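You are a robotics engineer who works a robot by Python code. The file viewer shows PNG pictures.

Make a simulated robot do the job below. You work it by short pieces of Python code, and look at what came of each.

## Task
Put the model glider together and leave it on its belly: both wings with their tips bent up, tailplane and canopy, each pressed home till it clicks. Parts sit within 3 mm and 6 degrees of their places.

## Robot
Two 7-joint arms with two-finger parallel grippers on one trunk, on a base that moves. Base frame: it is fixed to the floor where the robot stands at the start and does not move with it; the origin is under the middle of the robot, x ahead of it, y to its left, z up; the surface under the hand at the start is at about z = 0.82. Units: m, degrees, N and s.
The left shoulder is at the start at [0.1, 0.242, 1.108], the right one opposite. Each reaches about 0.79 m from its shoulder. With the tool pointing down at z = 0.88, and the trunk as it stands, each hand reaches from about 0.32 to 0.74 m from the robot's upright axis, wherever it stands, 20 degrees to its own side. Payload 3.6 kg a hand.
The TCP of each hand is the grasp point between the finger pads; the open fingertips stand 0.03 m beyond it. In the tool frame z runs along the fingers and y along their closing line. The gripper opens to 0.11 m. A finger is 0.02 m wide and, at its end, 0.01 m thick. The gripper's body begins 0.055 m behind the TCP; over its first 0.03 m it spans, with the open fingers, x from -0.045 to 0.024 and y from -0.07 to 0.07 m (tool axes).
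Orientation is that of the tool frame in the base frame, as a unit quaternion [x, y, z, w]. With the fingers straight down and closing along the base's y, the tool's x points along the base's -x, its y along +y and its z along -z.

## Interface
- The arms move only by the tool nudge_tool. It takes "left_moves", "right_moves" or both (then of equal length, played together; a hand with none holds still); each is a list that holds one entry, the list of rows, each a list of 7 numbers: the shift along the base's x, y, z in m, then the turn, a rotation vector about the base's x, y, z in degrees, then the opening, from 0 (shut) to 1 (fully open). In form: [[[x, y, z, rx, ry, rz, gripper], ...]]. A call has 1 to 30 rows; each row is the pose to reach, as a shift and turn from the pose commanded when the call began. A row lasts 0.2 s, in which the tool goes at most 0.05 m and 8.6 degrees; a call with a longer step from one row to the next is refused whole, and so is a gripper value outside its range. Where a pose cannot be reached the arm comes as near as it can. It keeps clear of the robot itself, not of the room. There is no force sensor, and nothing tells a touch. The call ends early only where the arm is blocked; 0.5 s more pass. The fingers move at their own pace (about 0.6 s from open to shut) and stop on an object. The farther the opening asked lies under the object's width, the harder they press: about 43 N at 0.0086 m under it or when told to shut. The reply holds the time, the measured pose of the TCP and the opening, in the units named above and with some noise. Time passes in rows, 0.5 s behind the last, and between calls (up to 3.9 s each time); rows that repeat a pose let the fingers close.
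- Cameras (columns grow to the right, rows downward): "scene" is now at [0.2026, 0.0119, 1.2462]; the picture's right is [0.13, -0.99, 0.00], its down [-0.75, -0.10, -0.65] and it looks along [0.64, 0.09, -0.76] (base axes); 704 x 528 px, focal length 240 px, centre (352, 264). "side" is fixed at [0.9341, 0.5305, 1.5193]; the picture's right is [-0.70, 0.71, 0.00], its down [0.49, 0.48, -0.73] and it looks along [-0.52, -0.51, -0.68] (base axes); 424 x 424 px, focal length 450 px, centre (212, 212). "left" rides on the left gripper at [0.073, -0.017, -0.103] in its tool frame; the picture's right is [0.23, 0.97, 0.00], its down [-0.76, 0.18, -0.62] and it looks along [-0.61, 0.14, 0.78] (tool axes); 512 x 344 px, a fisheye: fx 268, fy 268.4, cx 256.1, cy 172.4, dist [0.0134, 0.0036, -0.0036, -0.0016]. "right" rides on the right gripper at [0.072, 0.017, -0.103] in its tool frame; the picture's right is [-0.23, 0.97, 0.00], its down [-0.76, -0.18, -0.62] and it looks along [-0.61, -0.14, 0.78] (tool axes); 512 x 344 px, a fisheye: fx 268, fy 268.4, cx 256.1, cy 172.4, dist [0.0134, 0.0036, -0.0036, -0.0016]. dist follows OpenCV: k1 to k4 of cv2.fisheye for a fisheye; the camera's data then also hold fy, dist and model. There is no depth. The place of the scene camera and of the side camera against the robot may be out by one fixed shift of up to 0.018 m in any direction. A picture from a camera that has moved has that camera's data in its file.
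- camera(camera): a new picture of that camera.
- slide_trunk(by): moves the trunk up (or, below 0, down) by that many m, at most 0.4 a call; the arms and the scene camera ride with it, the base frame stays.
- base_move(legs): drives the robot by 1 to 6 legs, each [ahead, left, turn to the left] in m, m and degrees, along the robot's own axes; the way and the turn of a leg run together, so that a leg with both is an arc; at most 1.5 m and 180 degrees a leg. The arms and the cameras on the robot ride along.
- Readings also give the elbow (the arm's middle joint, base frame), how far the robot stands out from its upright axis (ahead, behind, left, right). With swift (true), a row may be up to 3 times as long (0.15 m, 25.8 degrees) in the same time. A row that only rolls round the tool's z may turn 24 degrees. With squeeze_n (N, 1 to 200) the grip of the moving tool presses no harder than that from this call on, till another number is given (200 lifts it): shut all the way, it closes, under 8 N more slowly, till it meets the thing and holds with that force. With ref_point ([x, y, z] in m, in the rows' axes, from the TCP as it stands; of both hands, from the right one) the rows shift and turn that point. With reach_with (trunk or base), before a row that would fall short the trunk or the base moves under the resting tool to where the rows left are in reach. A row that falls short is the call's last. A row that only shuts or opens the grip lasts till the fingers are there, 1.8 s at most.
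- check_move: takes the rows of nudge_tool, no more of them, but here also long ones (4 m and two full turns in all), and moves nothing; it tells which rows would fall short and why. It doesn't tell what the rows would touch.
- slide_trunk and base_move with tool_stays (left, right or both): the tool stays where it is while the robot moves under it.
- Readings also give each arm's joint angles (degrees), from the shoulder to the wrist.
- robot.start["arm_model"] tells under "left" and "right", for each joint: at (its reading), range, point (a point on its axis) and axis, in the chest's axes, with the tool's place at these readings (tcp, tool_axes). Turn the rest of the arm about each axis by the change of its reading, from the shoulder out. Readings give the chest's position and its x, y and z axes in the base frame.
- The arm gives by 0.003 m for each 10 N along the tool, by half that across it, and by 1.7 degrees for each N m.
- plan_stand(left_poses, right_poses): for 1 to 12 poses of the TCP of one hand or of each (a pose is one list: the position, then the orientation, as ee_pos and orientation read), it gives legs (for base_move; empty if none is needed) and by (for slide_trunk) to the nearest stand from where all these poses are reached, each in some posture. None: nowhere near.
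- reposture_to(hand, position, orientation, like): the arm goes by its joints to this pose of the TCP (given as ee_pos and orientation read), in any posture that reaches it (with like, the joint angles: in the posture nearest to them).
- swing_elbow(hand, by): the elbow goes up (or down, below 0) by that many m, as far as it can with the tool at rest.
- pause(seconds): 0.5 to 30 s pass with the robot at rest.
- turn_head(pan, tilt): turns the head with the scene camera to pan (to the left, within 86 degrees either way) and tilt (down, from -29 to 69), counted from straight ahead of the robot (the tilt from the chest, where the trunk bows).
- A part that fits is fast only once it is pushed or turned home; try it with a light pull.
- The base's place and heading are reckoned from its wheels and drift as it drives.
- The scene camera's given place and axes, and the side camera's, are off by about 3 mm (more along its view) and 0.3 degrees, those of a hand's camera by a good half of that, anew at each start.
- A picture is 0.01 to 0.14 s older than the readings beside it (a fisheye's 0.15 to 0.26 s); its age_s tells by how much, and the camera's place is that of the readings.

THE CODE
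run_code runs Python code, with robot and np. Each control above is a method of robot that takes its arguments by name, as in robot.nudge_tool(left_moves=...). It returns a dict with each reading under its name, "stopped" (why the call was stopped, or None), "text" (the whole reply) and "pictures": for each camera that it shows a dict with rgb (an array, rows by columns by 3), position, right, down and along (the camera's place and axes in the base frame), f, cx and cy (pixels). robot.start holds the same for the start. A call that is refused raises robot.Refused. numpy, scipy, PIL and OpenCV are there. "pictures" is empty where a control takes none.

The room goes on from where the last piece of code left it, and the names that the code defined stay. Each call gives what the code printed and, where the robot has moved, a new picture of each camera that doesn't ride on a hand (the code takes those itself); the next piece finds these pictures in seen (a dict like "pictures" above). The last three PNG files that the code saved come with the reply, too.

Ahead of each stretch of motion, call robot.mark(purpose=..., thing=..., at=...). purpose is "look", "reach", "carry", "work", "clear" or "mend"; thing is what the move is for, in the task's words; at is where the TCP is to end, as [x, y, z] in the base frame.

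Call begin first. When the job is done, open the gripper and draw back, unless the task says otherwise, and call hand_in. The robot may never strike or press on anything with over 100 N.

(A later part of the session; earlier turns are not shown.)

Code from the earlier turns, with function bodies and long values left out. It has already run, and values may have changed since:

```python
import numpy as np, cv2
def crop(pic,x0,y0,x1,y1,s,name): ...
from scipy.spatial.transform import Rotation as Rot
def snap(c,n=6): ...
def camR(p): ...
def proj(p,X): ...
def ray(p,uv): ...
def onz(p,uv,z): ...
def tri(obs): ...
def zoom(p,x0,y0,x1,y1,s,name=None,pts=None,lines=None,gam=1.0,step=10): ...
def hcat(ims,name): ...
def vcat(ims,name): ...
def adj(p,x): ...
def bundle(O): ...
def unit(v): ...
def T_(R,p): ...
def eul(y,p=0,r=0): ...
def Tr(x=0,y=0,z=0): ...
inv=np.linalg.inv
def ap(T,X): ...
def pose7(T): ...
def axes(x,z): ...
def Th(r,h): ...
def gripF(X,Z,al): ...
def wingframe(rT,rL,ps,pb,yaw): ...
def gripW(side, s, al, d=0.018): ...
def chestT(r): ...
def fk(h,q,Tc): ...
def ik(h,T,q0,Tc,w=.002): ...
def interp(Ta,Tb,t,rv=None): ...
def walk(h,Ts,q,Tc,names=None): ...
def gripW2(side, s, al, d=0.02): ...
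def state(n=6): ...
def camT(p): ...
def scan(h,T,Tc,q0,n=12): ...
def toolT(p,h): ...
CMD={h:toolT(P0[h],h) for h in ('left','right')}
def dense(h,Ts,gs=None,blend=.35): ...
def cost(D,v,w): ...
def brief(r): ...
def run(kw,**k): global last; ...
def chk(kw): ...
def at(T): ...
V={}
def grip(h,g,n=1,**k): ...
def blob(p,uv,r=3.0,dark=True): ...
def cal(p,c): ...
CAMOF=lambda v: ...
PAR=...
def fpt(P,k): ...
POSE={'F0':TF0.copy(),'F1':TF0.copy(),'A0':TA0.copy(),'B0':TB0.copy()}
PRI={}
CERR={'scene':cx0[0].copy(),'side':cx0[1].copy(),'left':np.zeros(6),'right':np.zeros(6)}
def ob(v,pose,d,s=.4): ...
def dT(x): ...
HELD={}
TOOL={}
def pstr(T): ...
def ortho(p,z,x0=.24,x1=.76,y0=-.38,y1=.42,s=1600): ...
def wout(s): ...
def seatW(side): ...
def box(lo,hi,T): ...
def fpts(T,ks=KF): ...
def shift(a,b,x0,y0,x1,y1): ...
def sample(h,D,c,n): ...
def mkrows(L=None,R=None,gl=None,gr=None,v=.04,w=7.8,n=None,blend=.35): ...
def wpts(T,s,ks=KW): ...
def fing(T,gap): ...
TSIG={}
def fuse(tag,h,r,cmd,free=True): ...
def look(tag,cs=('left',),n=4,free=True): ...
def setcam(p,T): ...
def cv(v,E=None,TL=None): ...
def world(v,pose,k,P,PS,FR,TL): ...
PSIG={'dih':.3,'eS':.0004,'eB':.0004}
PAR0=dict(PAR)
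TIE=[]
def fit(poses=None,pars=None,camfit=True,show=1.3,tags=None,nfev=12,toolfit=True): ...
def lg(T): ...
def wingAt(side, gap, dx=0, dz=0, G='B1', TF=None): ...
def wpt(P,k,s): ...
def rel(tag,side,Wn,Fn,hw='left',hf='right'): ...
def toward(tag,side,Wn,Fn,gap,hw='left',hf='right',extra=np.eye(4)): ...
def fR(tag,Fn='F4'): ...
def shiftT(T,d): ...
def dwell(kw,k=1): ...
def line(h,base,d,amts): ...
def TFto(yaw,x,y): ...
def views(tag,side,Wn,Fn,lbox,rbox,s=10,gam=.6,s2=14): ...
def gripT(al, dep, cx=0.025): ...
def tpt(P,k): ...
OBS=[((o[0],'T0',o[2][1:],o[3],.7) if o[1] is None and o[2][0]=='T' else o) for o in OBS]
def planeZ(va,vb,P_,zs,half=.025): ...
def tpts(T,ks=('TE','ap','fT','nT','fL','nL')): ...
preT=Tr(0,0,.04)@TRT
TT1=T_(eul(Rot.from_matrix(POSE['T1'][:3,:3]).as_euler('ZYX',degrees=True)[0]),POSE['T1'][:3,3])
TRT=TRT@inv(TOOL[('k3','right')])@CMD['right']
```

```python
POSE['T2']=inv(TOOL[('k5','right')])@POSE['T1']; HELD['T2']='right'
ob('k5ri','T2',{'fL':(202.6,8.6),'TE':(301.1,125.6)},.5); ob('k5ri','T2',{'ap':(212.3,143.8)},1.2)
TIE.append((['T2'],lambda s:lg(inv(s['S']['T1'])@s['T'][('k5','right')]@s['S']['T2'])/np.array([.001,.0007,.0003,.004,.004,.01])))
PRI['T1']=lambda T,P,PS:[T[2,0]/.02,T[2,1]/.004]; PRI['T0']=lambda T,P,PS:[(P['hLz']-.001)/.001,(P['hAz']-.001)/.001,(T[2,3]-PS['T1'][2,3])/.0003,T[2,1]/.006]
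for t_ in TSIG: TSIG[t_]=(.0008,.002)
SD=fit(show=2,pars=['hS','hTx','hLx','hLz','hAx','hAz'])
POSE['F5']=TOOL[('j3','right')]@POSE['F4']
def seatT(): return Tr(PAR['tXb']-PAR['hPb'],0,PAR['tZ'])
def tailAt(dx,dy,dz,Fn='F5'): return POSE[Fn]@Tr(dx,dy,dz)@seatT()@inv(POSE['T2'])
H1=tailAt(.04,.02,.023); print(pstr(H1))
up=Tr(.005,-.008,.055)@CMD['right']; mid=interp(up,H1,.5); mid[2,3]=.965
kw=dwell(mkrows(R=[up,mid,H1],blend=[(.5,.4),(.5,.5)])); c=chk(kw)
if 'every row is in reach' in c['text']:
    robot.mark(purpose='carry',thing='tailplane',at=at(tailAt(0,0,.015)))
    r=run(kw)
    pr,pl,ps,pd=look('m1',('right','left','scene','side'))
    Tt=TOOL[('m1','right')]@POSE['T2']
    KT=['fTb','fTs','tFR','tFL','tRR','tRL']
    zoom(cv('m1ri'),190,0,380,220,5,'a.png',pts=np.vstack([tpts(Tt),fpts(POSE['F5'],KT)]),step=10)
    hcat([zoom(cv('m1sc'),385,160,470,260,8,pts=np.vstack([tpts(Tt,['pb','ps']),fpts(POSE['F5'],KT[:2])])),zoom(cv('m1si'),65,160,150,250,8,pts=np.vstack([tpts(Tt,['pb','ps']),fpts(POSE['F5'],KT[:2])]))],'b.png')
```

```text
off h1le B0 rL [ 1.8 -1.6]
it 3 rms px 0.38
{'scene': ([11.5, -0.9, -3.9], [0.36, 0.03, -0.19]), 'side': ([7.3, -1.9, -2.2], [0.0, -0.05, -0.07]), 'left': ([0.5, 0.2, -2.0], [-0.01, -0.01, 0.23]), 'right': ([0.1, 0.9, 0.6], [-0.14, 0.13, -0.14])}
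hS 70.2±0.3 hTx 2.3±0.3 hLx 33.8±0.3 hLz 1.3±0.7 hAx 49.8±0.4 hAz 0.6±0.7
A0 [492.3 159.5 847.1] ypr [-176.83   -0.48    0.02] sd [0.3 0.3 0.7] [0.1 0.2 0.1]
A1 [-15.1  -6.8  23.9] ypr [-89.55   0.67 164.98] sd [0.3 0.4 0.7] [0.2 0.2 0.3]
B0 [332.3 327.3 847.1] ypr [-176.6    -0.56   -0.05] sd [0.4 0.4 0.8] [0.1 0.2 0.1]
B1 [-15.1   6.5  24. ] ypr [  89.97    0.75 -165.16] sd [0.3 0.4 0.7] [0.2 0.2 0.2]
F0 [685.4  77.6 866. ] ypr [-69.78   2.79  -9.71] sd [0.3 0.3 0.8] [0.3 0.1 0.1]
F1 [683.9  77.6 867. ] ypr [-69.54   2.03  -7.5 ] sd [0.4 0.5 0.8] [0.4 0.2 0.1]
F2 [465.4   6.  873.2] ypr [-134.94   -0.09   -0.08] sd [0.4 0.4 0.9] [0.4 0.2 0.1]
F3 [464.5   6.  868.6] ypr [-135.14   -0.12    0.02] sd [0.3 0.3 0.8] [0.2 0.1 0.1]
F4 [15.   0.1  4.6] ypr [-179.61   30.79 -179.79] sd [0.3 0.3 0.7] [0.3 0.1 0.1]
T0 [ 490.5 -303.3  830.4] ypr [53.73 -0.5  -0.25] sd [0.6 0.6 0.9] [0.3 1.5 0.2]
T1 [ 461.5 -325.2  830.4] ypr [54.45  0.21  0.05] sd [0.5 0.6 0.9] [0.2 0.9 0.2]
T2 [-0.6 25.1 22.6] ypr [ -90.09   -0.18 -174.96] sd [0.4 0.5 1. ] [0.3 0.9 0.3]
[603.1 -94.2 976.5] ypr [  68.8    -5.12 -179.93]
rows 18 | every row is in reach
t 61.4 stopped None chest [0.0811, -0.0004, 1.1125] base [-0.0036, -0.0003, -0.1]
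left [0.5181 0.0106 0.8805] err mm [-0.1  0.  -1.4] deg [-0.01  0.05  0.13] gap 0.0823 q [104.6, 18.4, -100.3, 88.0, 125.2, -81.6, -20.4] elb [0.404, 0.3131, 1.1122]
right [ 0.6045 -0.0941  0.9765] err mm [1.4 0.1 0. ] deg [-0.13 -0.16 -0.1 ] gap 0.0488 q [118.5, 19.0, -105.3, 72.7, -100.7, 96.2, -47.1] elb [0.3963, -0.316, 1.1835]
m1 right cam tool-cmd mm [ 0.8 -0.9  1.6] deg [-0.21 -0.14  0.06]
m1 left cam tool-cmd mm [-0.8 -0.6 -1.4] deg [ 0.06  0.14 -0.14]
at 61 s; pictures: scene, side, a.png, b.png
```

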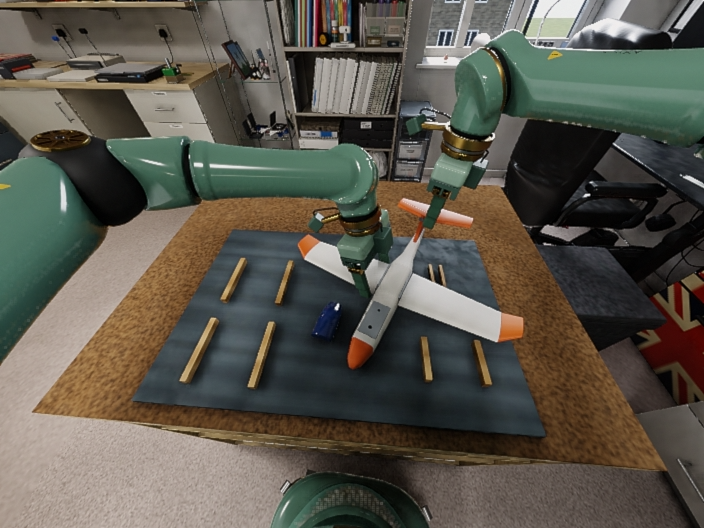

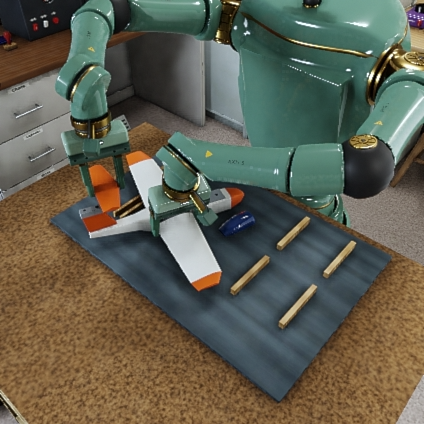

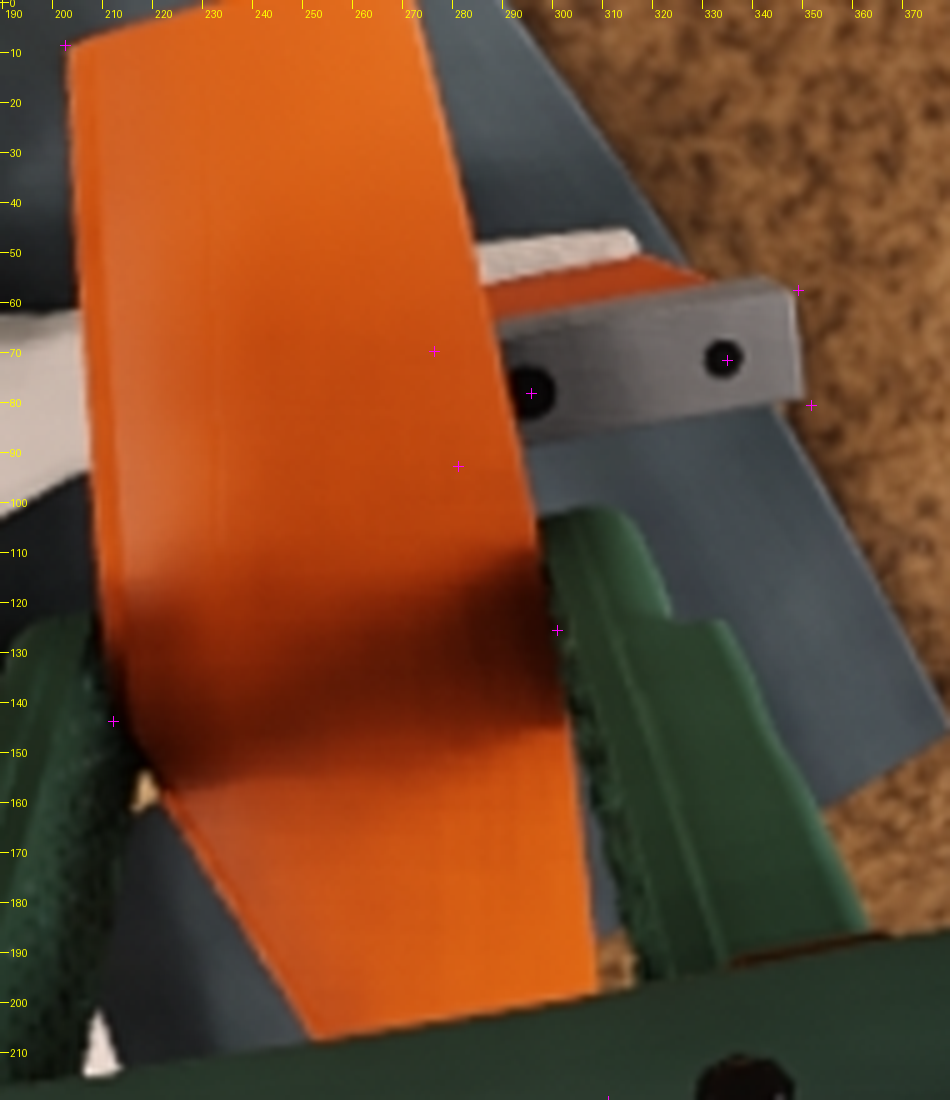

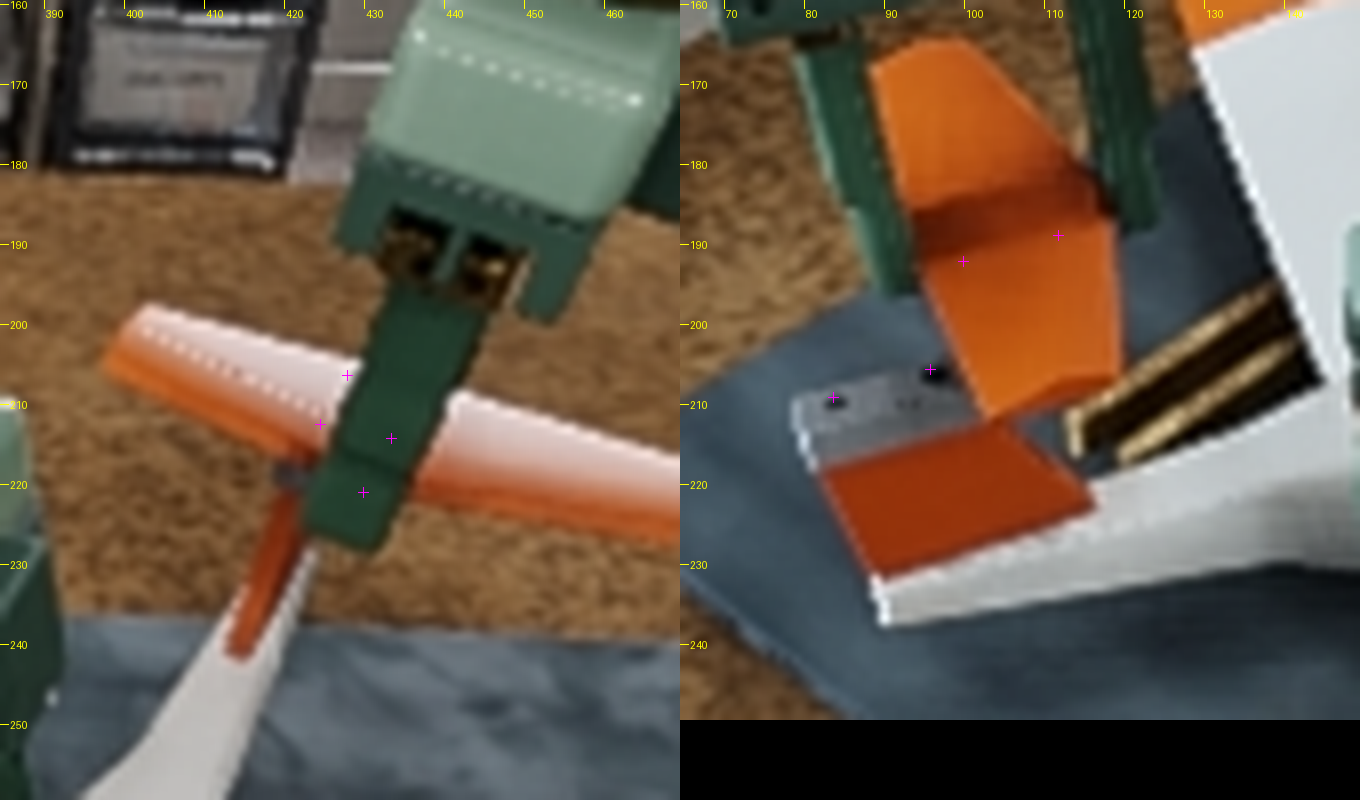

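```python
hcat([zoom(cv('m1ri'),285,50,355,95,10,step=5),zoom(cv('m1le'),430,255,470,295,12,step=5)],'c.png')
ob('m1ri','T2',{'fL':(202.6,8.8),'TE':(301.1,125.6)},.5)
ob('m1ri','F5',{'fTs':blob(pr,(334.2,71.2),5.5)},.2); ob('m1ri','F5',{'fTb':(295.2,77.9)},.4); ob('m1ri','F5',{'tRR':(348.3,57.6),'tRL':(350.3,79)},.6)
ob('m1si','F5',{'fTs':blob(pd,(83.8,209.7),2.3),'fTb':blob(pd,(96.3,206.2),2.3)},.3)
ob('m1sc','F5',{'fCs':blob(ps,(379.5,309.5),2.5),'fCb':blob(ps,(373,326),3)},.25); print(OBS[-2:],proj(cv('m1sc'),fpts(POSE['F5'],['fCs','fCb'])))
ob('m1si','T2',{'nT':(88.2,168),'fT':(102.8,212.3),'fL':(119.8,208)},.7)
ob('m1sc','T2',{'fT':(403,197.3),'fL':(397.3,205.5)},.8)
PRI['F5']=lambda T,P,PS:[T[2,0]/.006,T[2,1]/.01,(T[2,3]-PS['F3'][2,3])/.0005]
for h in('left','right'): TSIG[('m1',h)]=(.0008,.002)
SD=fit(show=1.4,pars=['hS','hTx','hLx','hLz','hAx','hAz','tXb','tXs','tZ','tXr','tW'])
def relT(tag,Fn='F5'): return inv(POSE[Fn]@seatT())@TOOL[(tag,'right')]@POSE['T2']
print('tailplane in seat frame',pstr(relT('m1')))
def towardT(tag,dx,dy,dz,Fn='F5',cmd=None):
    return POSE[Fn]@Tr(dx,dy,dz)@seatT()@inv(TOOL[(tag,'right')]@POSE['T2'])@(CMD['right'] if cmd is None else cmd)
H2=towardT('m1',-.008,0,.0175)
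kw=dwell(mkrows(R=[H2],v=.02)); c=chk(kw)
r=run(kw)
pr,pl,ps,pd=look('m2',('right','left','scene','side'))
Tt=TOOL[('m2','right')]@POSE['T2']
pts=np.vstack([tpts(Tt,['pb','ps','qs','TE','fT']),fpts(POSE['F5'],KT)])
zoom(cv('m2le'),425,255,512,335,12,'a.png',pts=pts,gam=.7,step=5)
zoom(cv('m2ri'),170,0,360,220,4,'b.png',pts=pts,step=10)
```

```text
[('m1sc', 'F5', 'fCs', array([378.3647, 309.8457]), 0.25), ('m1sc', 'F5', 'fCb', array([369.5495, 326.5623]), 0.25)] [[378.4643 309.3776]
 [369.5954 325.9924]]
  off 0le F0 pRRt [-1.4 -0.5]
  off 0ri F0 tFR [1.2 1. ]
  off 0sc T0 fL [-1.6 -0. ]
  off f2le F0 pRFt [-1.7  0. ]
  off h1le B0 rL [ 1.8 -1.6]
  off j1ri A0 rT [-1.4  0.3]
  off m1si T2 nT [-2.1  1.4]
it 3 rms px 0.39
{'scene': ([11.4, -0.9, -4.0], [0.37, 0.02, -0.19]), 'side': ([7.1, -2.1, -1.7], [0.02, -0.07, -0.07]), 'left': ([0.5, 0.2, -2.1], [-0.02, -0.0, 0.23]), 'right': ([0.1, 0.9, 0.5], [-0.15, 0.12, -0.13])}
hS 70.2±0.3 hTx 2.3±0.3 hLx 33.9±0.3 hLz 1.2±0.6 hAx 49.8±0.4 hAz 0.6±0.7 tXb -220.3±0.3 tXs -244.1±0.3 tZ 61.4±0.4 tXr -253.8±0.4 tW 6.8±0.3
A0 [492.3 159.4 847.2] ypr [-176.83   -0.48    0.01] sd [0.3 0.3 0.7] [0.1 0.2 0.1]
A1 [-15.1  -6.8  23.8] ypr [-89.55   0.67 164.97] sd [0.3 0.4 0.7] [0.2 0.2 0.3]
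B0 [332.4 327.3 847.2] ypr [-176.6    -0.55   -0.04] sd [0.4 0.4 0.7] [0.1 0.2 0.1]
B1 [-15.1   6.5  23.9] ypr [  89.98    0.74 -165.15] sd [0.3 0.4 0.7] [0.2 0.2 0.2]
F0 [685.4  77.6 866.1] ypr [-69.76   2.75  -9.65] sd [0.3 0.4 0.7] [0.3 0.1 0.1]
F1 [683.9  77.6 867.1] ypr [-69.53   1.99  -7.47] sd [0.4 0.5 0.8] [0.4 0.2 0.1]
F2 [465.4   6.  873.3] ypr [-134.95   -0.11   -0.08] sd [0.4 0.4 0.9] [0.4 0.2 0.1]
F3 [464.5   6.  868.7] ypr [-135.15   -0.14    0.02] sd [0.3 0.3 0.7] [0.2 0.1 0.1]
F4 [15.1  0.1  4.6] ypr [-179.6    30.8  -179.78] sd [0.3 0.3 0.7] [0.3 0.1 0.1]
F5 [431.8  -5.2 868.6] ypr [158.93  -0.16  -0.05] sd [0.4 0.4 0.9] [0.6 0.2 0.2]
T0 [ 490.5 -303.3  830.4] ypr [53.71 -0.57 -0.24] sd [0.6 0.6 0.9] [0.3 1.5 0.2]
T1 [ 461.5 -325.2  830.4] ypr [54.4   0.23  0.08] sd [0.5 0.5 0.9] [0.2 0.9 0.2]
T2 [-0.7 25.  22.6] ypr [ -89.97   -0.23 -174.91] sd [0.4 0.4 0.9] [0.3 0.9 0.3]
tailplane in seat frame [39.2 19.9 25. ] ypr [-0.21  0.42  0.09]
rows 6 | every row is in reach
t 62.8 stopped None chest [0.0811, -0.0003, 1.1125] base [-0.0036, -0.0003, -0.1]
left [0.5181 0.0106 0.8805] err mm [-0.1  0.  -1.4] deg [-0.01  0.05  0.13] gap 0.0823 q [104.6, 18.4, -100.3, 88.0, 125.2, -81.6, -20.4] elb [0.404, 0.3131, 1.1122]
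right [ 0.6555 -0.0939  0.9693] err mm [ 1.1 -1.1  0.3] deg [-0.4  -0.27 -0.23] gap 0.0488 q [115.3, 9.7, -107.0, 50.6, -98.9, 99.0, -60.9] elb [0.409, -0.2679, 1.1692]
m2 right cam tool-cmd mm [-0.1 -0.   1.9] deg [-0.52 -0.14 -0.12]
m2 left cam tool-cmd mm [-0.9 -0.5 -1.4] deg [ 0.06  0.14 -0.13]
at 63 s; pictures: scene, side, c.png, a.png, b.png
```

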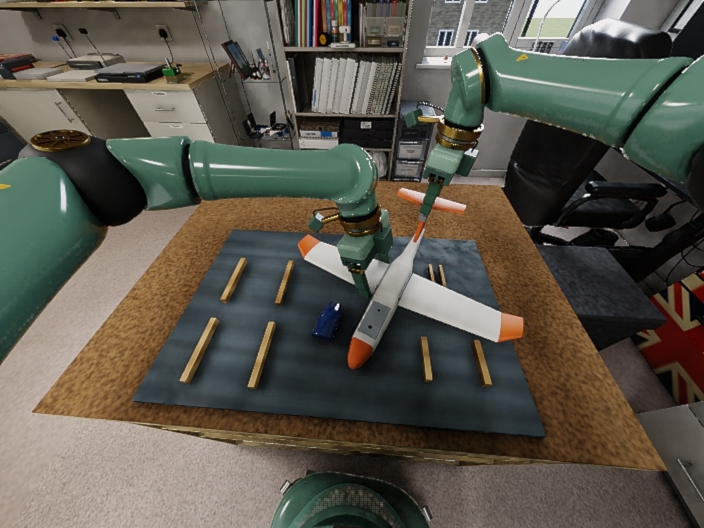

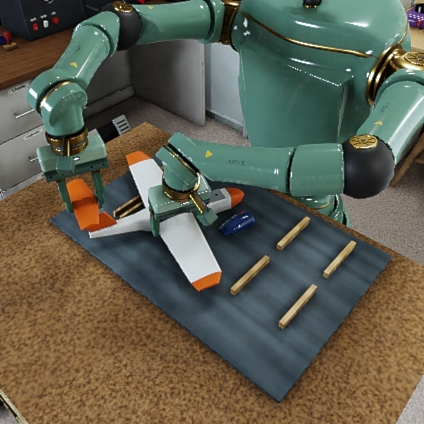

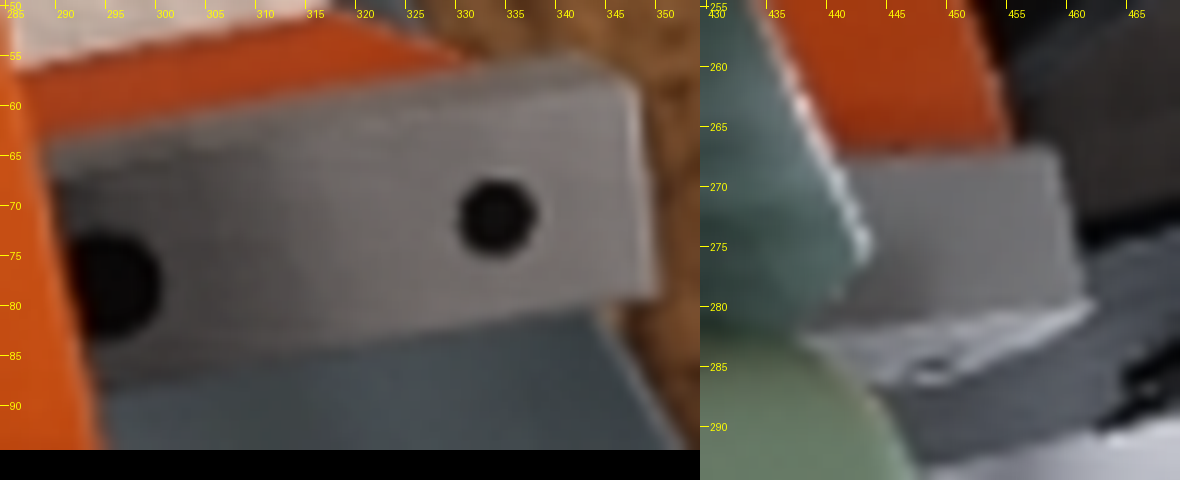

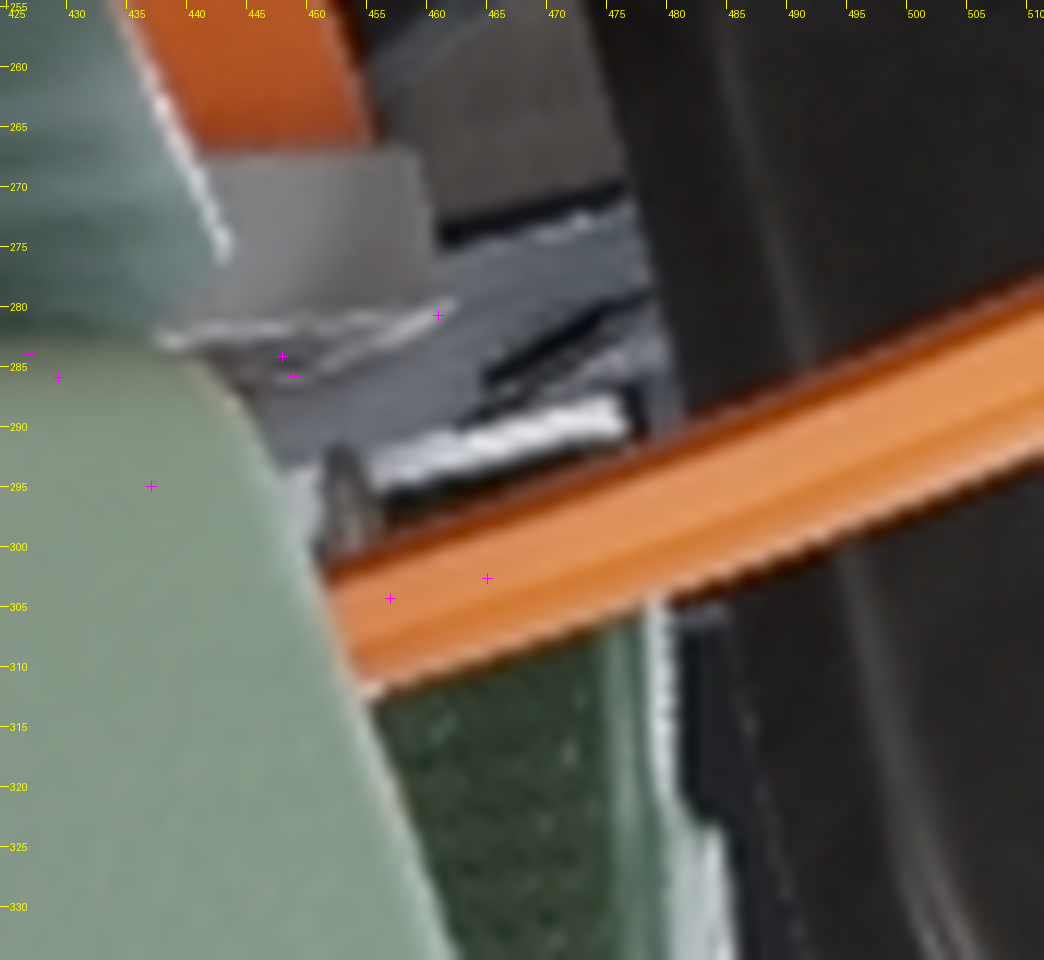

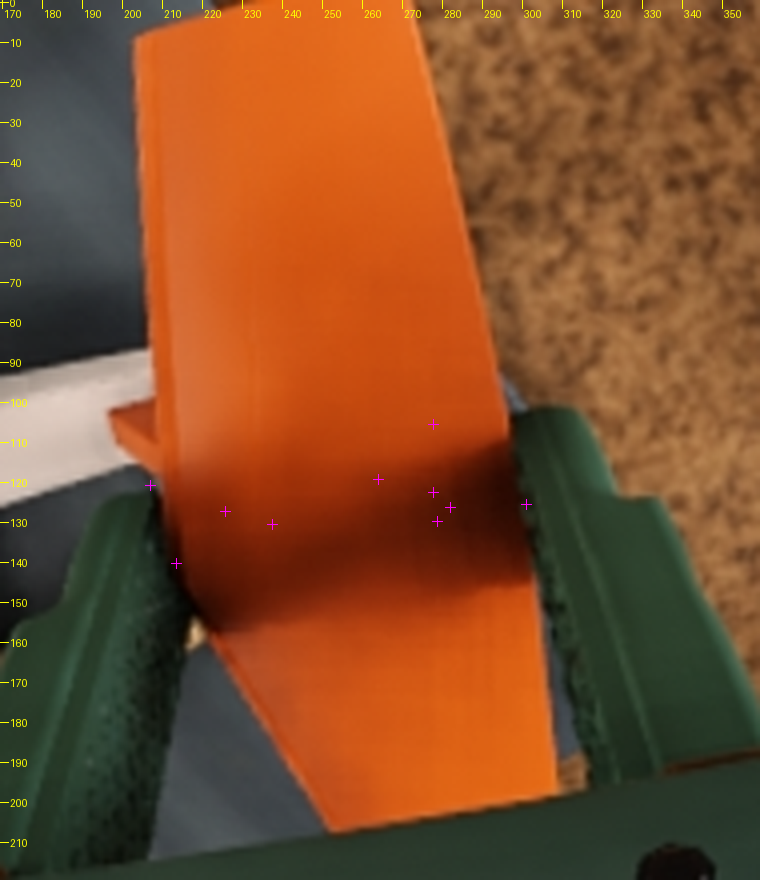

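```python
def grain(va,vb,z=.819,x0=.55,x1=.95,y0=-.42,y1=.2,res=.0008,win=40,keep=None,tag='g'):
    """matches of the table's grain between two pictures -> free points lying on the table"""
    xs=np.arange(x0,x1,res); ys=np.arange(y0,y1,res); X,Y=np.meshgrid(xs,ys,indexing='ij'); I=[]; M=[]
    for v in(va,vb):
        uv=proj(cv(v),np.c_[X.ravel(),Y.ravel(),np.full(X.size,z)]).astype(np.float32)
        im_=cv2.remap(V[v]['rgb'],uv[:,0].reshape(X.shape),uv[:,1].reshape(X.shape),cv2.INTER_CUBIC).astype(np.float32)
        R_,G_,B_=im_.transpose(2,0,1); M.append((R_>G_*1.15)&(G_>B_*1.2)&(R_<G_*1.75)&(R_>35)); g=np.log(im_.mean(2)+10); I.append(cv2.GaussianBlur(g,(0,0),.8)-cv2.GaussianBlur(g,(0,0),6))
    ok=M[0]&M[1]; out=[]
    for i in range(8,len(xs)-win-8,win):
        for j in range(8,len(ys)-win-8,win):
            if ok[i-6:i+win+6,j-6:j+win+6].mean()<.97: continue
            c=cv2.matchTemplate(I[1][i-6:i+win+6,j-6:j+win+6],I[0][i:i+win,j:j+win],cv2.TM_CCOEFF_NORMED); a,b=np.unravel_index(c.argmax(),c.shape)
            if c.max()<.8 or min(a,b)==0 or max(a,b)==12: continue
            da=a-6+.5*(c[a-1,b]-c[a+1,b])/(c[a-1,b]-2*c[a,b]+c[a+1,b]); db=b-6+.5*(c[a,b-1]-c[a,b+1])/(c[a,b-1]-2*c[a,b]+c[a,b+1])
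            A=np.array([xs[i]+res*(win-1)/2,ys[j]+res*(win-1)/2,z]); out.append((A,A+[da*res,db*res,0]))
    return out
def link(va,vb,**k):
    out=grain(va,vb,**k); z=k.get('z',.819)
    ua=[proj(cv(va),A)[0] for A,B in out]; ub=np.array([proj(cv(vb),B)[0] for A,B in out]); h=CAMOF(va); ta,tb=(va[:-2],h),(vb[:-2],CAMOF(vb))
    def f(s):
        ca=cv(va,s['E'],s['T']); return ((proj(cv(vb,s['E'],s['T']),[onz(ca,u,z+s['P']['zt']) for u in ua])-ub)/.3).ravel()
    print(len(out),'matches, mean shift mm',np.mean([B-A for A,B in out],0)*1000)
    return f
PAR['zt']=0.; PAR0['zt']=0.; PSIG['zt']=.001
for h in('left','right'): TSIG[('m2',h)]=(.0008,.003)
f12=link('m1ri','m2ri'); TIE.append((['T2'],f12))
ob('m2ri','T2',{'fL':(202.7,8.8),'TE':(301.1,125.6)},.5)
ob('m1le','F5',{'fTs':(449,285),'tRR':(462.3,279.8)},.35); ob('m2le','F5',{'fTs':(449,285),'tRR':(462.3,279.8)},.35)
PAR.update(hPb=.04,hPL=.011); PAR0.update(hPb=.04,hPL=.011)
ob('m2le','T2',{'ps':(452.6,291.6)},.35)
SD=fit(show=1.7,pars=['hS','hTx','hLx','hLz','hAx','hAz','tXb','tXs','tZ','tXr','tW','hPb','hPL','zt'])
st_=dict(E=CERR,P=PAR,T=TOOL); print('grain rms px',np.sqrt(np.mean(f12(st_)**2))*.3)
for t_ in('m1','m2'): print(t_,'tailplane in seat frame',pstr(relT(t_)))
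Tt=TOOL[('m2','right')]@POSE['T2']
def tout(T): return [ap(T,[tpt(PAR,k) for k in ['TE','fT','fL','ap','nL','nT','TE']])]
pts=np.vstack([tpts(Tt,['pb','ps','qs']),fpts(POSE['F5'],KT)])
zoom(cv('m2le'),425,255,512,335,12,'a.png',pts=pts,lines=tout(Tt),gam=.7,step=5)
hcat([zoom(cv('m2sc'),390,175,475,250,8,pts=pts,lines=tout(Tt)),zoom(cv('m2si'),55,165,125,245,8,pts=pts,lines=tout(Tt))],'b.png')
```

```text
30 matches, mean shift mm [1.6962 1.2718 0.    ]
  off h1le B0 rL [ 1.8 -1.6]
  off m1si T2 nT [-2.1  1.5]
it 4 rms px 0.40
{'scene': ([11.6, -0.9, -3.8], [0.37, 0.04, -0.18]), 'side': ([7.2, -2.0, -1.8], [0.03, -0.06, -0.06]), 'left': ([0.5, 0.2, -2.1], [-0.01, -0.0, 0.24]), 'right': ([-0.0, 0.9, 0.5], [-0.15, 0.13, -0.13])}
hS 70.2±0.3 hTx 2.3±0.3 hLx 33.9±0.3 hLz 1.2±0.6 hAx 49.8±0.4 hAz 0.6±0.7 tXb -220.4±0.2 tXs -244.2±0.3 tZ 61.4±0.4 tXr -253.9±0.3 tW 7.1±0.2 hPb 38.1±1.0 hPL 11.3±1.0 zt -0.2±1.0
A0 [492.3 159.4 847.2] ypr [-176.83   -0.48    0.01] sd [0.3 0.3 0.7] [0.1 0.2 0.1]
A1 [-15.1  -6.8  23.8] ypr [-89.55   0.67 164.97] sd [0.3 0.4 0.7] [0.2 0.2 0.3]
B0 [332.3 327.3 847.2] ypr [-176.59   -0.57   -0.04] sd [0.4 0.4 0.7] [0.1 0.2 0.1]
B1 [-15.1   6.5  24. ] ypr [  89.97    0.76 -165.15] sd [0.3 0.3 0.7] [0.2 0.2 0.2]
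F0 [685.5  77.7 866.1] ypr [-69.76   2.75  -9.66] sd [0.3 0.4 0.7] [0.3 0.1 0.1]
F1 [684.   77.6 867.1] ypr [-69.53   2.    -7.47] sd [0.4 0.4 0.8] [0.4 0.2 0.1]
F2 [465.4   6.  873.3] ypr [-134.95   -0.12   -0.07] sd [0.4 0.4 0.9] [0.4 0.2 0.1]
F3 [464.5   6.  868.7] ypr [-135.14   -0.15    0.02] sd [0.3 0.3 0.7] [0.2 0.1 0.1]
F4 [15.1  0.   4.6] ypr [-179.61   30.81 -179.78] sd [0.3 0.3 0.7] [0.3 0.1 0.1]
F5 [431.9  -5.2 868.7] ypr [159.    -0.11   0.17] sd [0.4 0.4 0.8] [0.5 0.2 0.2]
T0 [ 490.6 -303.3  830.4] ypr [53.71 -0.55 -0.24] sd [0.5 0.6 0.9] [0.3 1.5 0.2]
T1 [ 461.6 -325.2  830.4] ypr [54.41  0.24  0.08] sd [0.5 0.5 0.9] [0.2 0.9 0.2]
T2 [-0.6 25.  22.6] ypr [ -90.     -0.23 -174.91] sd [0.3 0.4 0.9] [0.3 0.9 0.2]
grain rms px 0.03163292334244919
m1 tailplane in seat frame [41.2 20.  24.8] ypr [-0.19  0.4  -0.15]
m2 tailplane in seat frame [-5.3  1.8 17.4] ypr [-0.22  0.03 -0.06]
at 63 s; pictures: a.png, b.png
```

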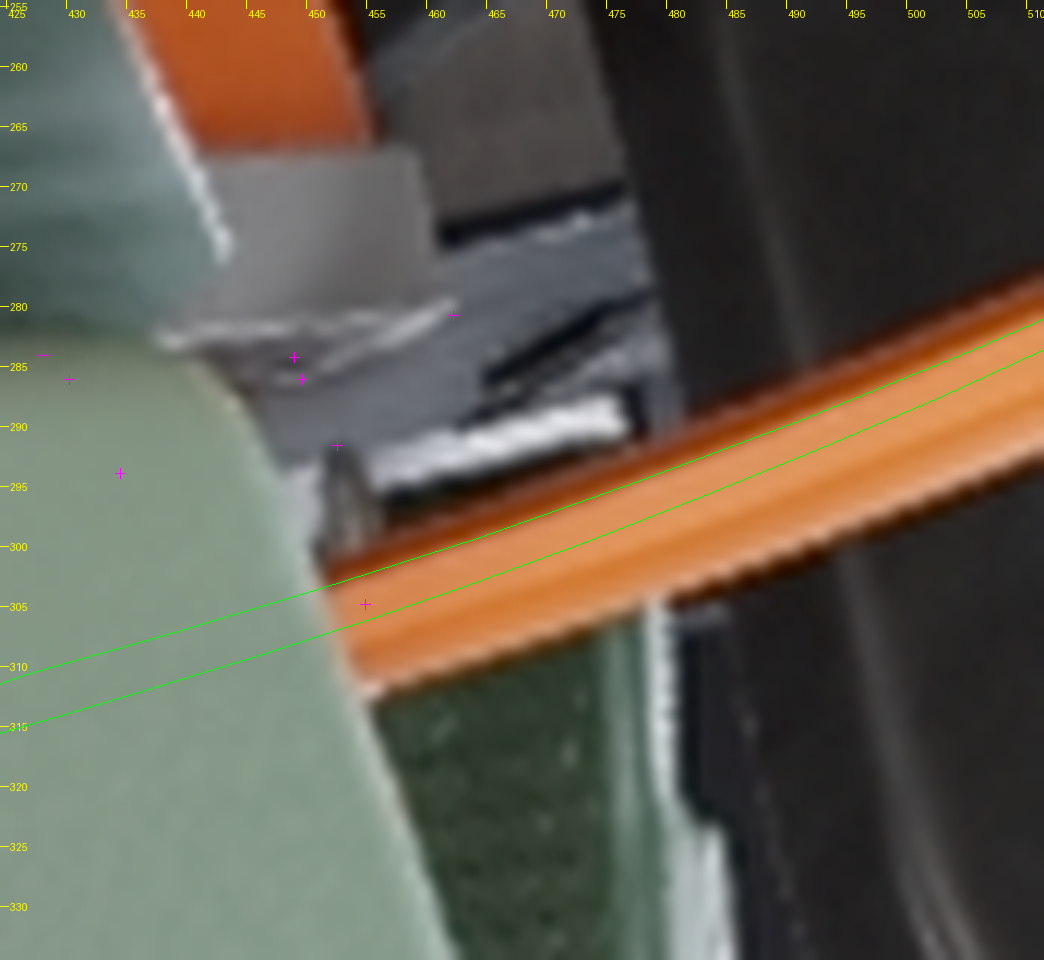

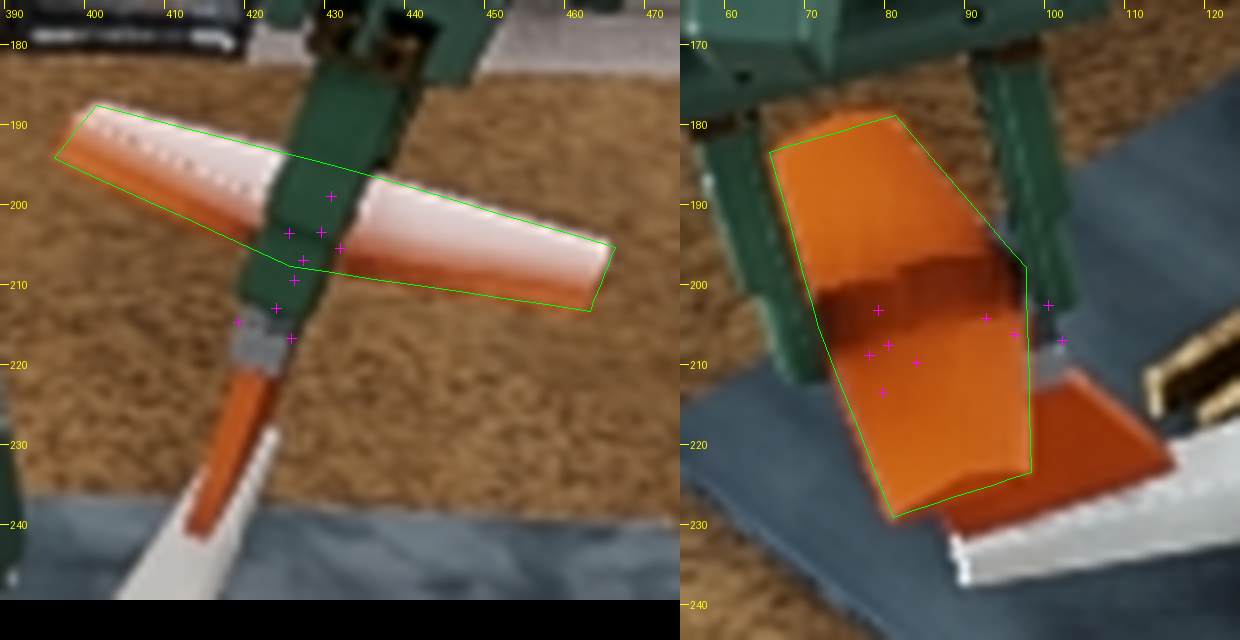

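```python
H3=towardT('m2',0,0,.0138)
robot.mark(purpose='work',thing='tailplane',at=at(towardT('m2',0,0,0)))
r=run(dwell(mkrows(R=[H3],v=.004)))
pr,pl=look('m3',('right','left'))
for h in('left','right'): TSIG[('m3',h)]=(.0008,.003)
f13=link('m1ri','m3ri'); TIE.append((['T2'],f13)); ob('m3ri','T2',{'fL':(202.7,8.8),'TE':(301.1,125.6)},.5)
ob('m3le','F5',{'fTs':(449,285),'tRR':(462.3,279.8)},.35)
print('L cam unchanged?',shift(V['m2le'],pl,400,190,470,260), 'tail in hand',shift(V['m2ri'],pr,195,0,235,40))
SD=fit(['T2','F5','T1','T0'],[],False,show=1.7)
print('tailplane in seat frame',pstr(relT('m3')))
Tt=TOOL[('m3','right')]@POSE['T2']; pts=np.vstack([tpts(Tt,['ps','qs']),fpts(POSE['F5'],['fTs','tRR'])])
hcat([zoom(cv('m3le'),435,270,470,305,20,gam=.7,step=5),zoom(cv('m3le'),435,270,470,305,20,pts=pts,gam=.7,step=5)],'a.png')
```

```text
t 64.1 stopped None chest [0.0811, -0.0003, 1.1125] base [-0.0036, -0.0003, -0.1]
left [0.5181 0.0106 0.8805] err mm [-0.1  0.  -1.4] deg [-0.01  0.05  0.13] gap 0.0823 q [104.6, 18.4, -100.3, 88.0, 125.2, -81.6, -20.4] elb [0.404, 0.3131, 1.1122]
right [ 0.6502 -0.0918  0.9656] err mm [ 0.1 -2.5  0.1] deg [ 0.23 -0.21  0.06] gap 0.0488 q [114.9, 10.5, -106.5, 52.7, -98.9, 98.1, -59.8] elb [0.407, -0.274, 1.1629]
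m3 right cam tool-cmd mm [ 1.3 -1.   0.9] deg [ 0.03 -0.16  0.2 ]
m3 left cam tool-cmd mm [-0.8 -0.6 -1.4] deg [ 0.05  0.15 -0.13]
30 matches, mean shift mm [-0.2793 -0.1113  0.    ]
L cam unchanged? [-0.0742 -0.0068] tail in hand [ 0.0574 -0.2859]
  off m1si T2 nT [-2.1  1.5]
it 2 rms px 0.47
F5 [431.8  -5.2 868.7] ypr [158.99  -0.11   0.28] sd [0.3 0.3 0.4] [0.5 0.1 0.2]
T0 [ 490.4 -303.4  830.4] ypr [53.71 -0.5  -0.23] sd [0.4 0.5 0.5] [0.3 1.2 0.2]
T1 [ 461.6 -325.2  830.4] ypr [54.41  0.23  0.08] sd [0.3 0.4 0.4] [0.2 0.6 0.1]
T2 [-0.6 25.  22.6] ypr [ -90.01   -0.22 -174.92] sd [0.1 0.1 0.3] [0.3 0.7 0.1]
tailplane in seat frame [-1.3 -0.1 13.4] ypr [ 0.31 -0.13 -0.55]
at 64 s; pictures: scene, side, a.png
```

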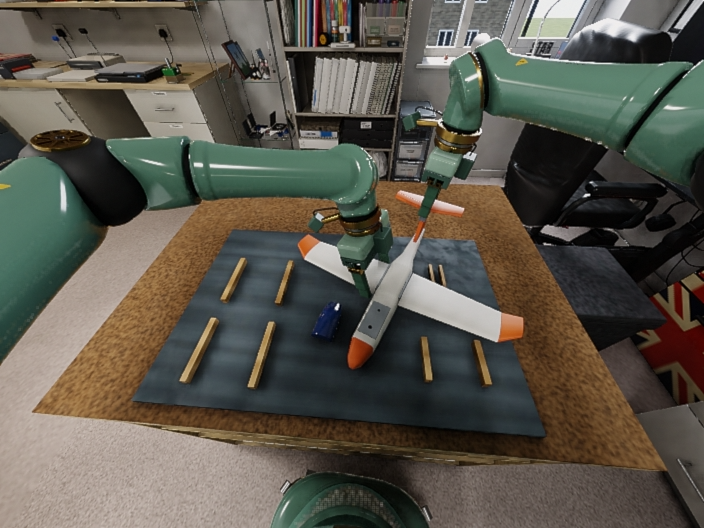

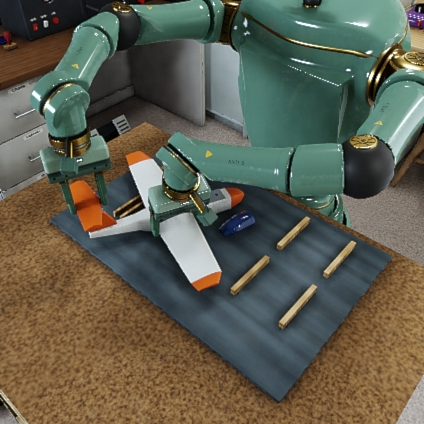

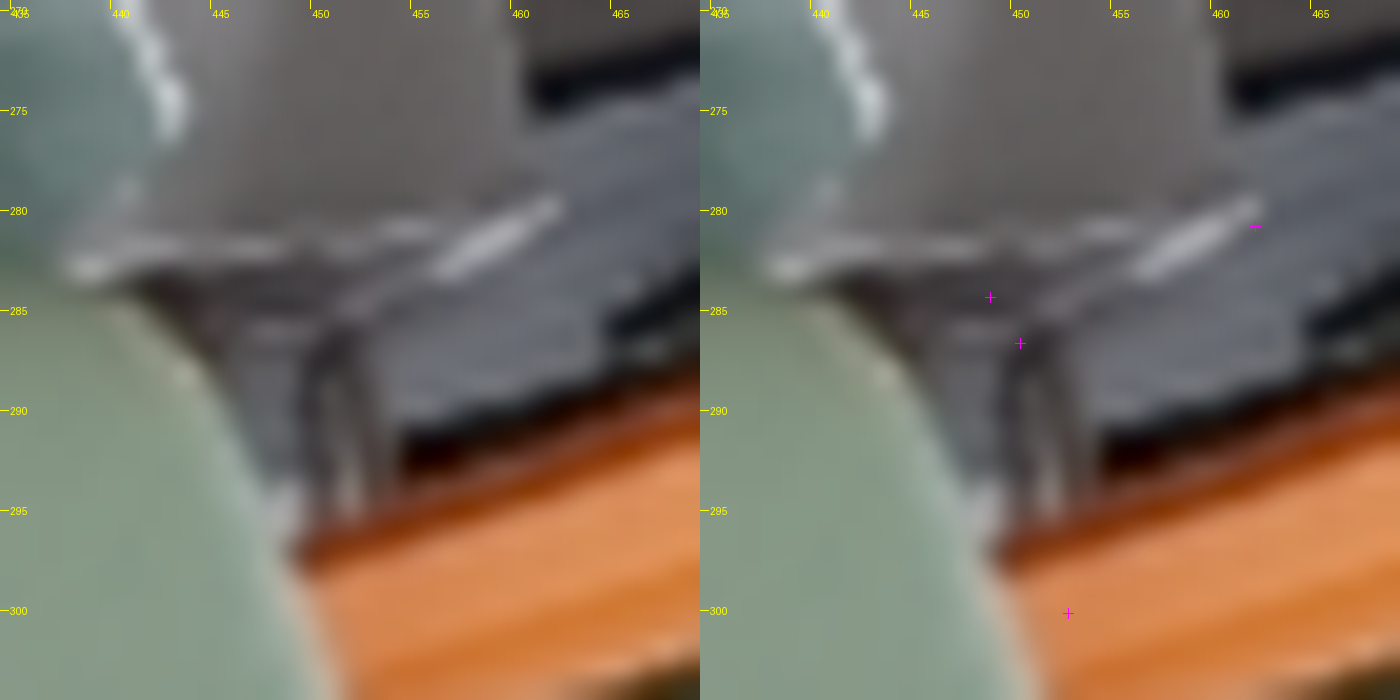

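```python
Ta=towardT('m3',.0005,0,.0125); Tb=towardT('m3',.0005,0,.006); R0=towardT('m3',.0005,0,0)
r=run(dwell(mkrows(R=[Ta,Tb],v=.0025,blend=.2)))
pr,pl=look('m4',('right','left'),free=False)
f14=link('m1ri','m4ri'); TIE.append((['T2'],f14)); ob('m4ri','T2',{'fL':(202.7,8.8),'TE':(301.1,125.6)},.5)
SD=fit(['T2','F5','T1','T0'],[],False,show=2.7)
print('tailplane in seat frame',pstr(relT('m4')))
print('boom in L cam',shift(V['m2le'],pl,400,195,445,230), 'tail in hand',shift(V['m2ri'],pr,195,0,235,40))
Tt=TOOL[('m4','right')]@POSE['T2']; pts=np.vstack([tpts(Tt,['ps','qs']),fpts(POSE['F5'],['fTs','tRR'])])
hcat([zoom(cv('m4le'),435,270,470,305,20,gam=.7,step=5),zoom(cv('m4le'),435,270,470,305,20,pts=pts,gam=.7,step=5)],'a.png')
```

```text
t 65.5 stopped None chest [0.0813, -0.0004, 1.1125] base [-0.0036, -0.0003, -0.1]
left [0.5181 0.0106 0.8805] err mm [-0.1  0.  -1.4] deg [-0.01  0.05  0.13] gap 0.0823 q [104.6, 18.4, -100.3, 88.1, 125.2, -81.5, -20.4] elb [0.404, 0.3131, 1.1122]
right [ 0.65   -0.0897  0.959 ] err mm [ 1.6 -1.3  1. ] deg [-0.25 -0.15  0.04] gap 0.0488 q [114.5, 10.2, -107.0, 53.0, -99.3, 97.8, -58.7] elb [0.4072, -0.2684, 1.1658]
m4 right cam tool-cmd mm [0.5 0.6 1.1] deg [-0.28 -0.08  0.25]
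m4 left cam tool-cmd mm [-0.8 -0.6 -1.5] deg [ 0.04  0.15 -0.13]
30 matches, mean shift mm [0.8116 0.5516 0.    ]
it 2 rms px 0.46
F5 [431.8  -5.2 868.7] ypr [159.03  -0.1    0.29] sd [0.3 0.3 0.4] [0.5 0.1 0.2]
T0 [ 490.4 -303.4  830.4] ypr [53.71 -0.51 -0.23] sd [0.4 0.5 0.5] [0.3 1.2 0.2]
T1 [ 461.6 -325.2  830.4] ypr [54.41  0.23  0.07] sd [0.3 0.4 0.4] [0.2 0.6 0.1]
T2 [-0.7 25.  22.6] ypr [ -90.02   -0.22 -174.93] sd [0.1 0.1 0.3] [0.3 0.7 0.1]
tailplane in seat frame [0.4 0.1 6.6] ypr [-0.02  0.08  0.33]
boom in L cam [0.0003 0.021 ] tail in hand [ 0.0987 -0.1704]
at 66 s; pictures: scene, side, a.png
```

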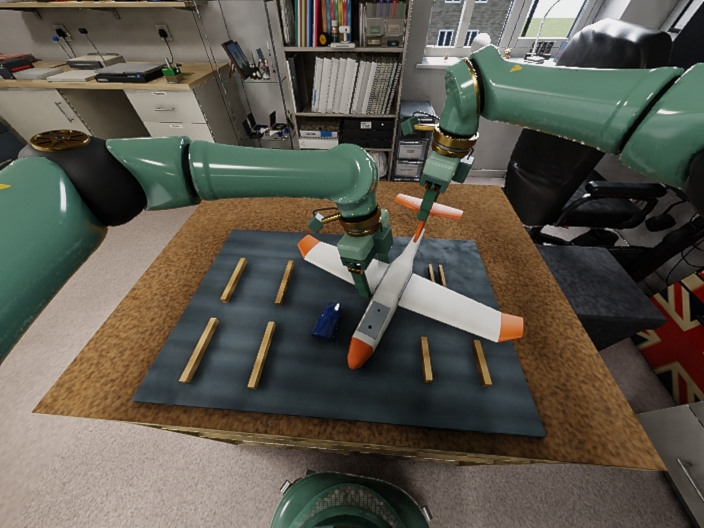

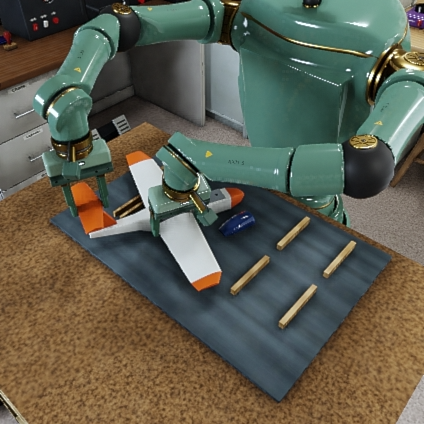

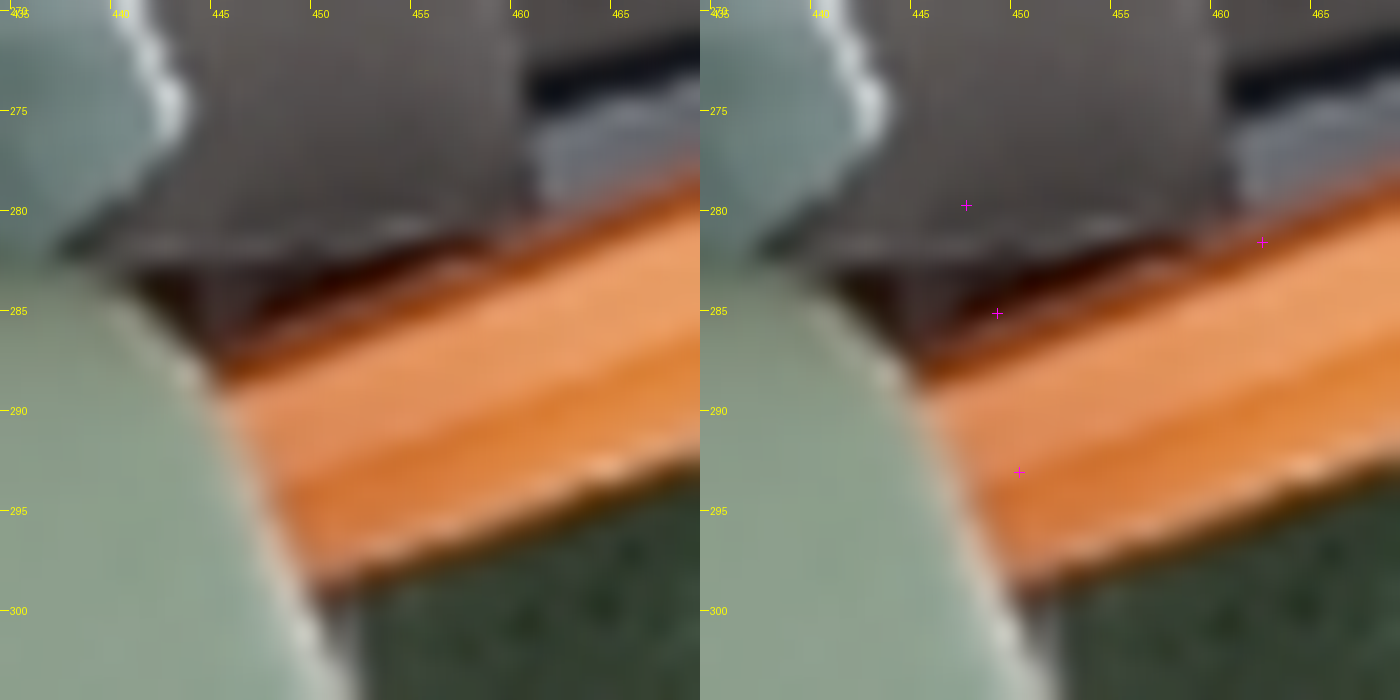

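```python
TN=POSE['F5']@T_(axes([-1,0,0],[0,0,-1]),[.022,0,-.003]); TN=T_(eul(159)@axes([-1,0,0],[0,0,-1]),TN[:3,3]); print(pstr(TN))
robot.mark(purpose='clear',thing='right wing',at=at(CMD['left']@Tr(0,0,-.05)))
r=grip('left',.86)
up=CMD['left']@Tr(0,0,-.05); preN=Tr(0,0,.06)@TN
kw=mkrows(L=[up,preN,TN],gl=[.86,.58,.58],blend=[(.3,.15),(.1,.2)],v=.03); c=chk(kw)
for x in kw['left_moves'][0]: print(np.round(ap(inv(POSE['F5']),CMD['left'][:3,3]+x[:3])*1000),np.round(x[5]),round(x[6],2),end=' | ')
```

```text
[411.3   2.6 865.8] ypr [-21.   0. 180.]
t 66.7 stopped None chest [0.0813, -0.0004, 1.1125] base [-0.0036, -0.0003, -0.1]
left [0.5177 0.0103 0.8802] err mm [-0.5 -0.3 -1.7] deg [-0.01  0.05  0.13] gap 0.0944 q [104.5, 18.4, -100.3, 88.1, 125.2, -81.5, -20.3] elb [0.404, 0.3131, 1.1122]
right [ 0.6497 -0.0895  0.959 ] err mm [ 1.3 -1.1  1. ] deg [-0.16 -0.09  0.05] gap 0.0488 q [114.5, 10.2, -107.0, 53.0, -99.3, 97.8, -58.7] elb [0.4072, -0.2684, 1.1658]
rows 17 | every row is in reach
[-75. -49.  28.] 0.0 0.86 | [-73. -56.  56.] -2.0 0.86 | [-64. -52.  61.] -9.0 0.83 | [-56. -47.  61.] -17.0 0.81 | [-48. -42.  61.] -24.0 0.78 | [-40. -37.  60.] -32.0 0.76 | [-32. -32.  60.] -40.0 0.74 | [-24. -28.  59.] -47.0 0.71 | [-16. -23.  59.] -55.0 0.69 | [ -8. -18.  59.] -62.0 0.67 | [  1. -13.  58.] -70.0 0.64 | [ 9. -8. 58.] -77.0 0.62 | [17. -3. 56.] -85.0 0.6 | [22.  0. 38.] -90.0 0.58 | [22.  0. 14.] -90.0 0.58 | [22.  0.  1.] -90.0 0.58 | [22. -0. -3.] -90.0 0.58 |
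at 67 s; pictures: scene, side
```

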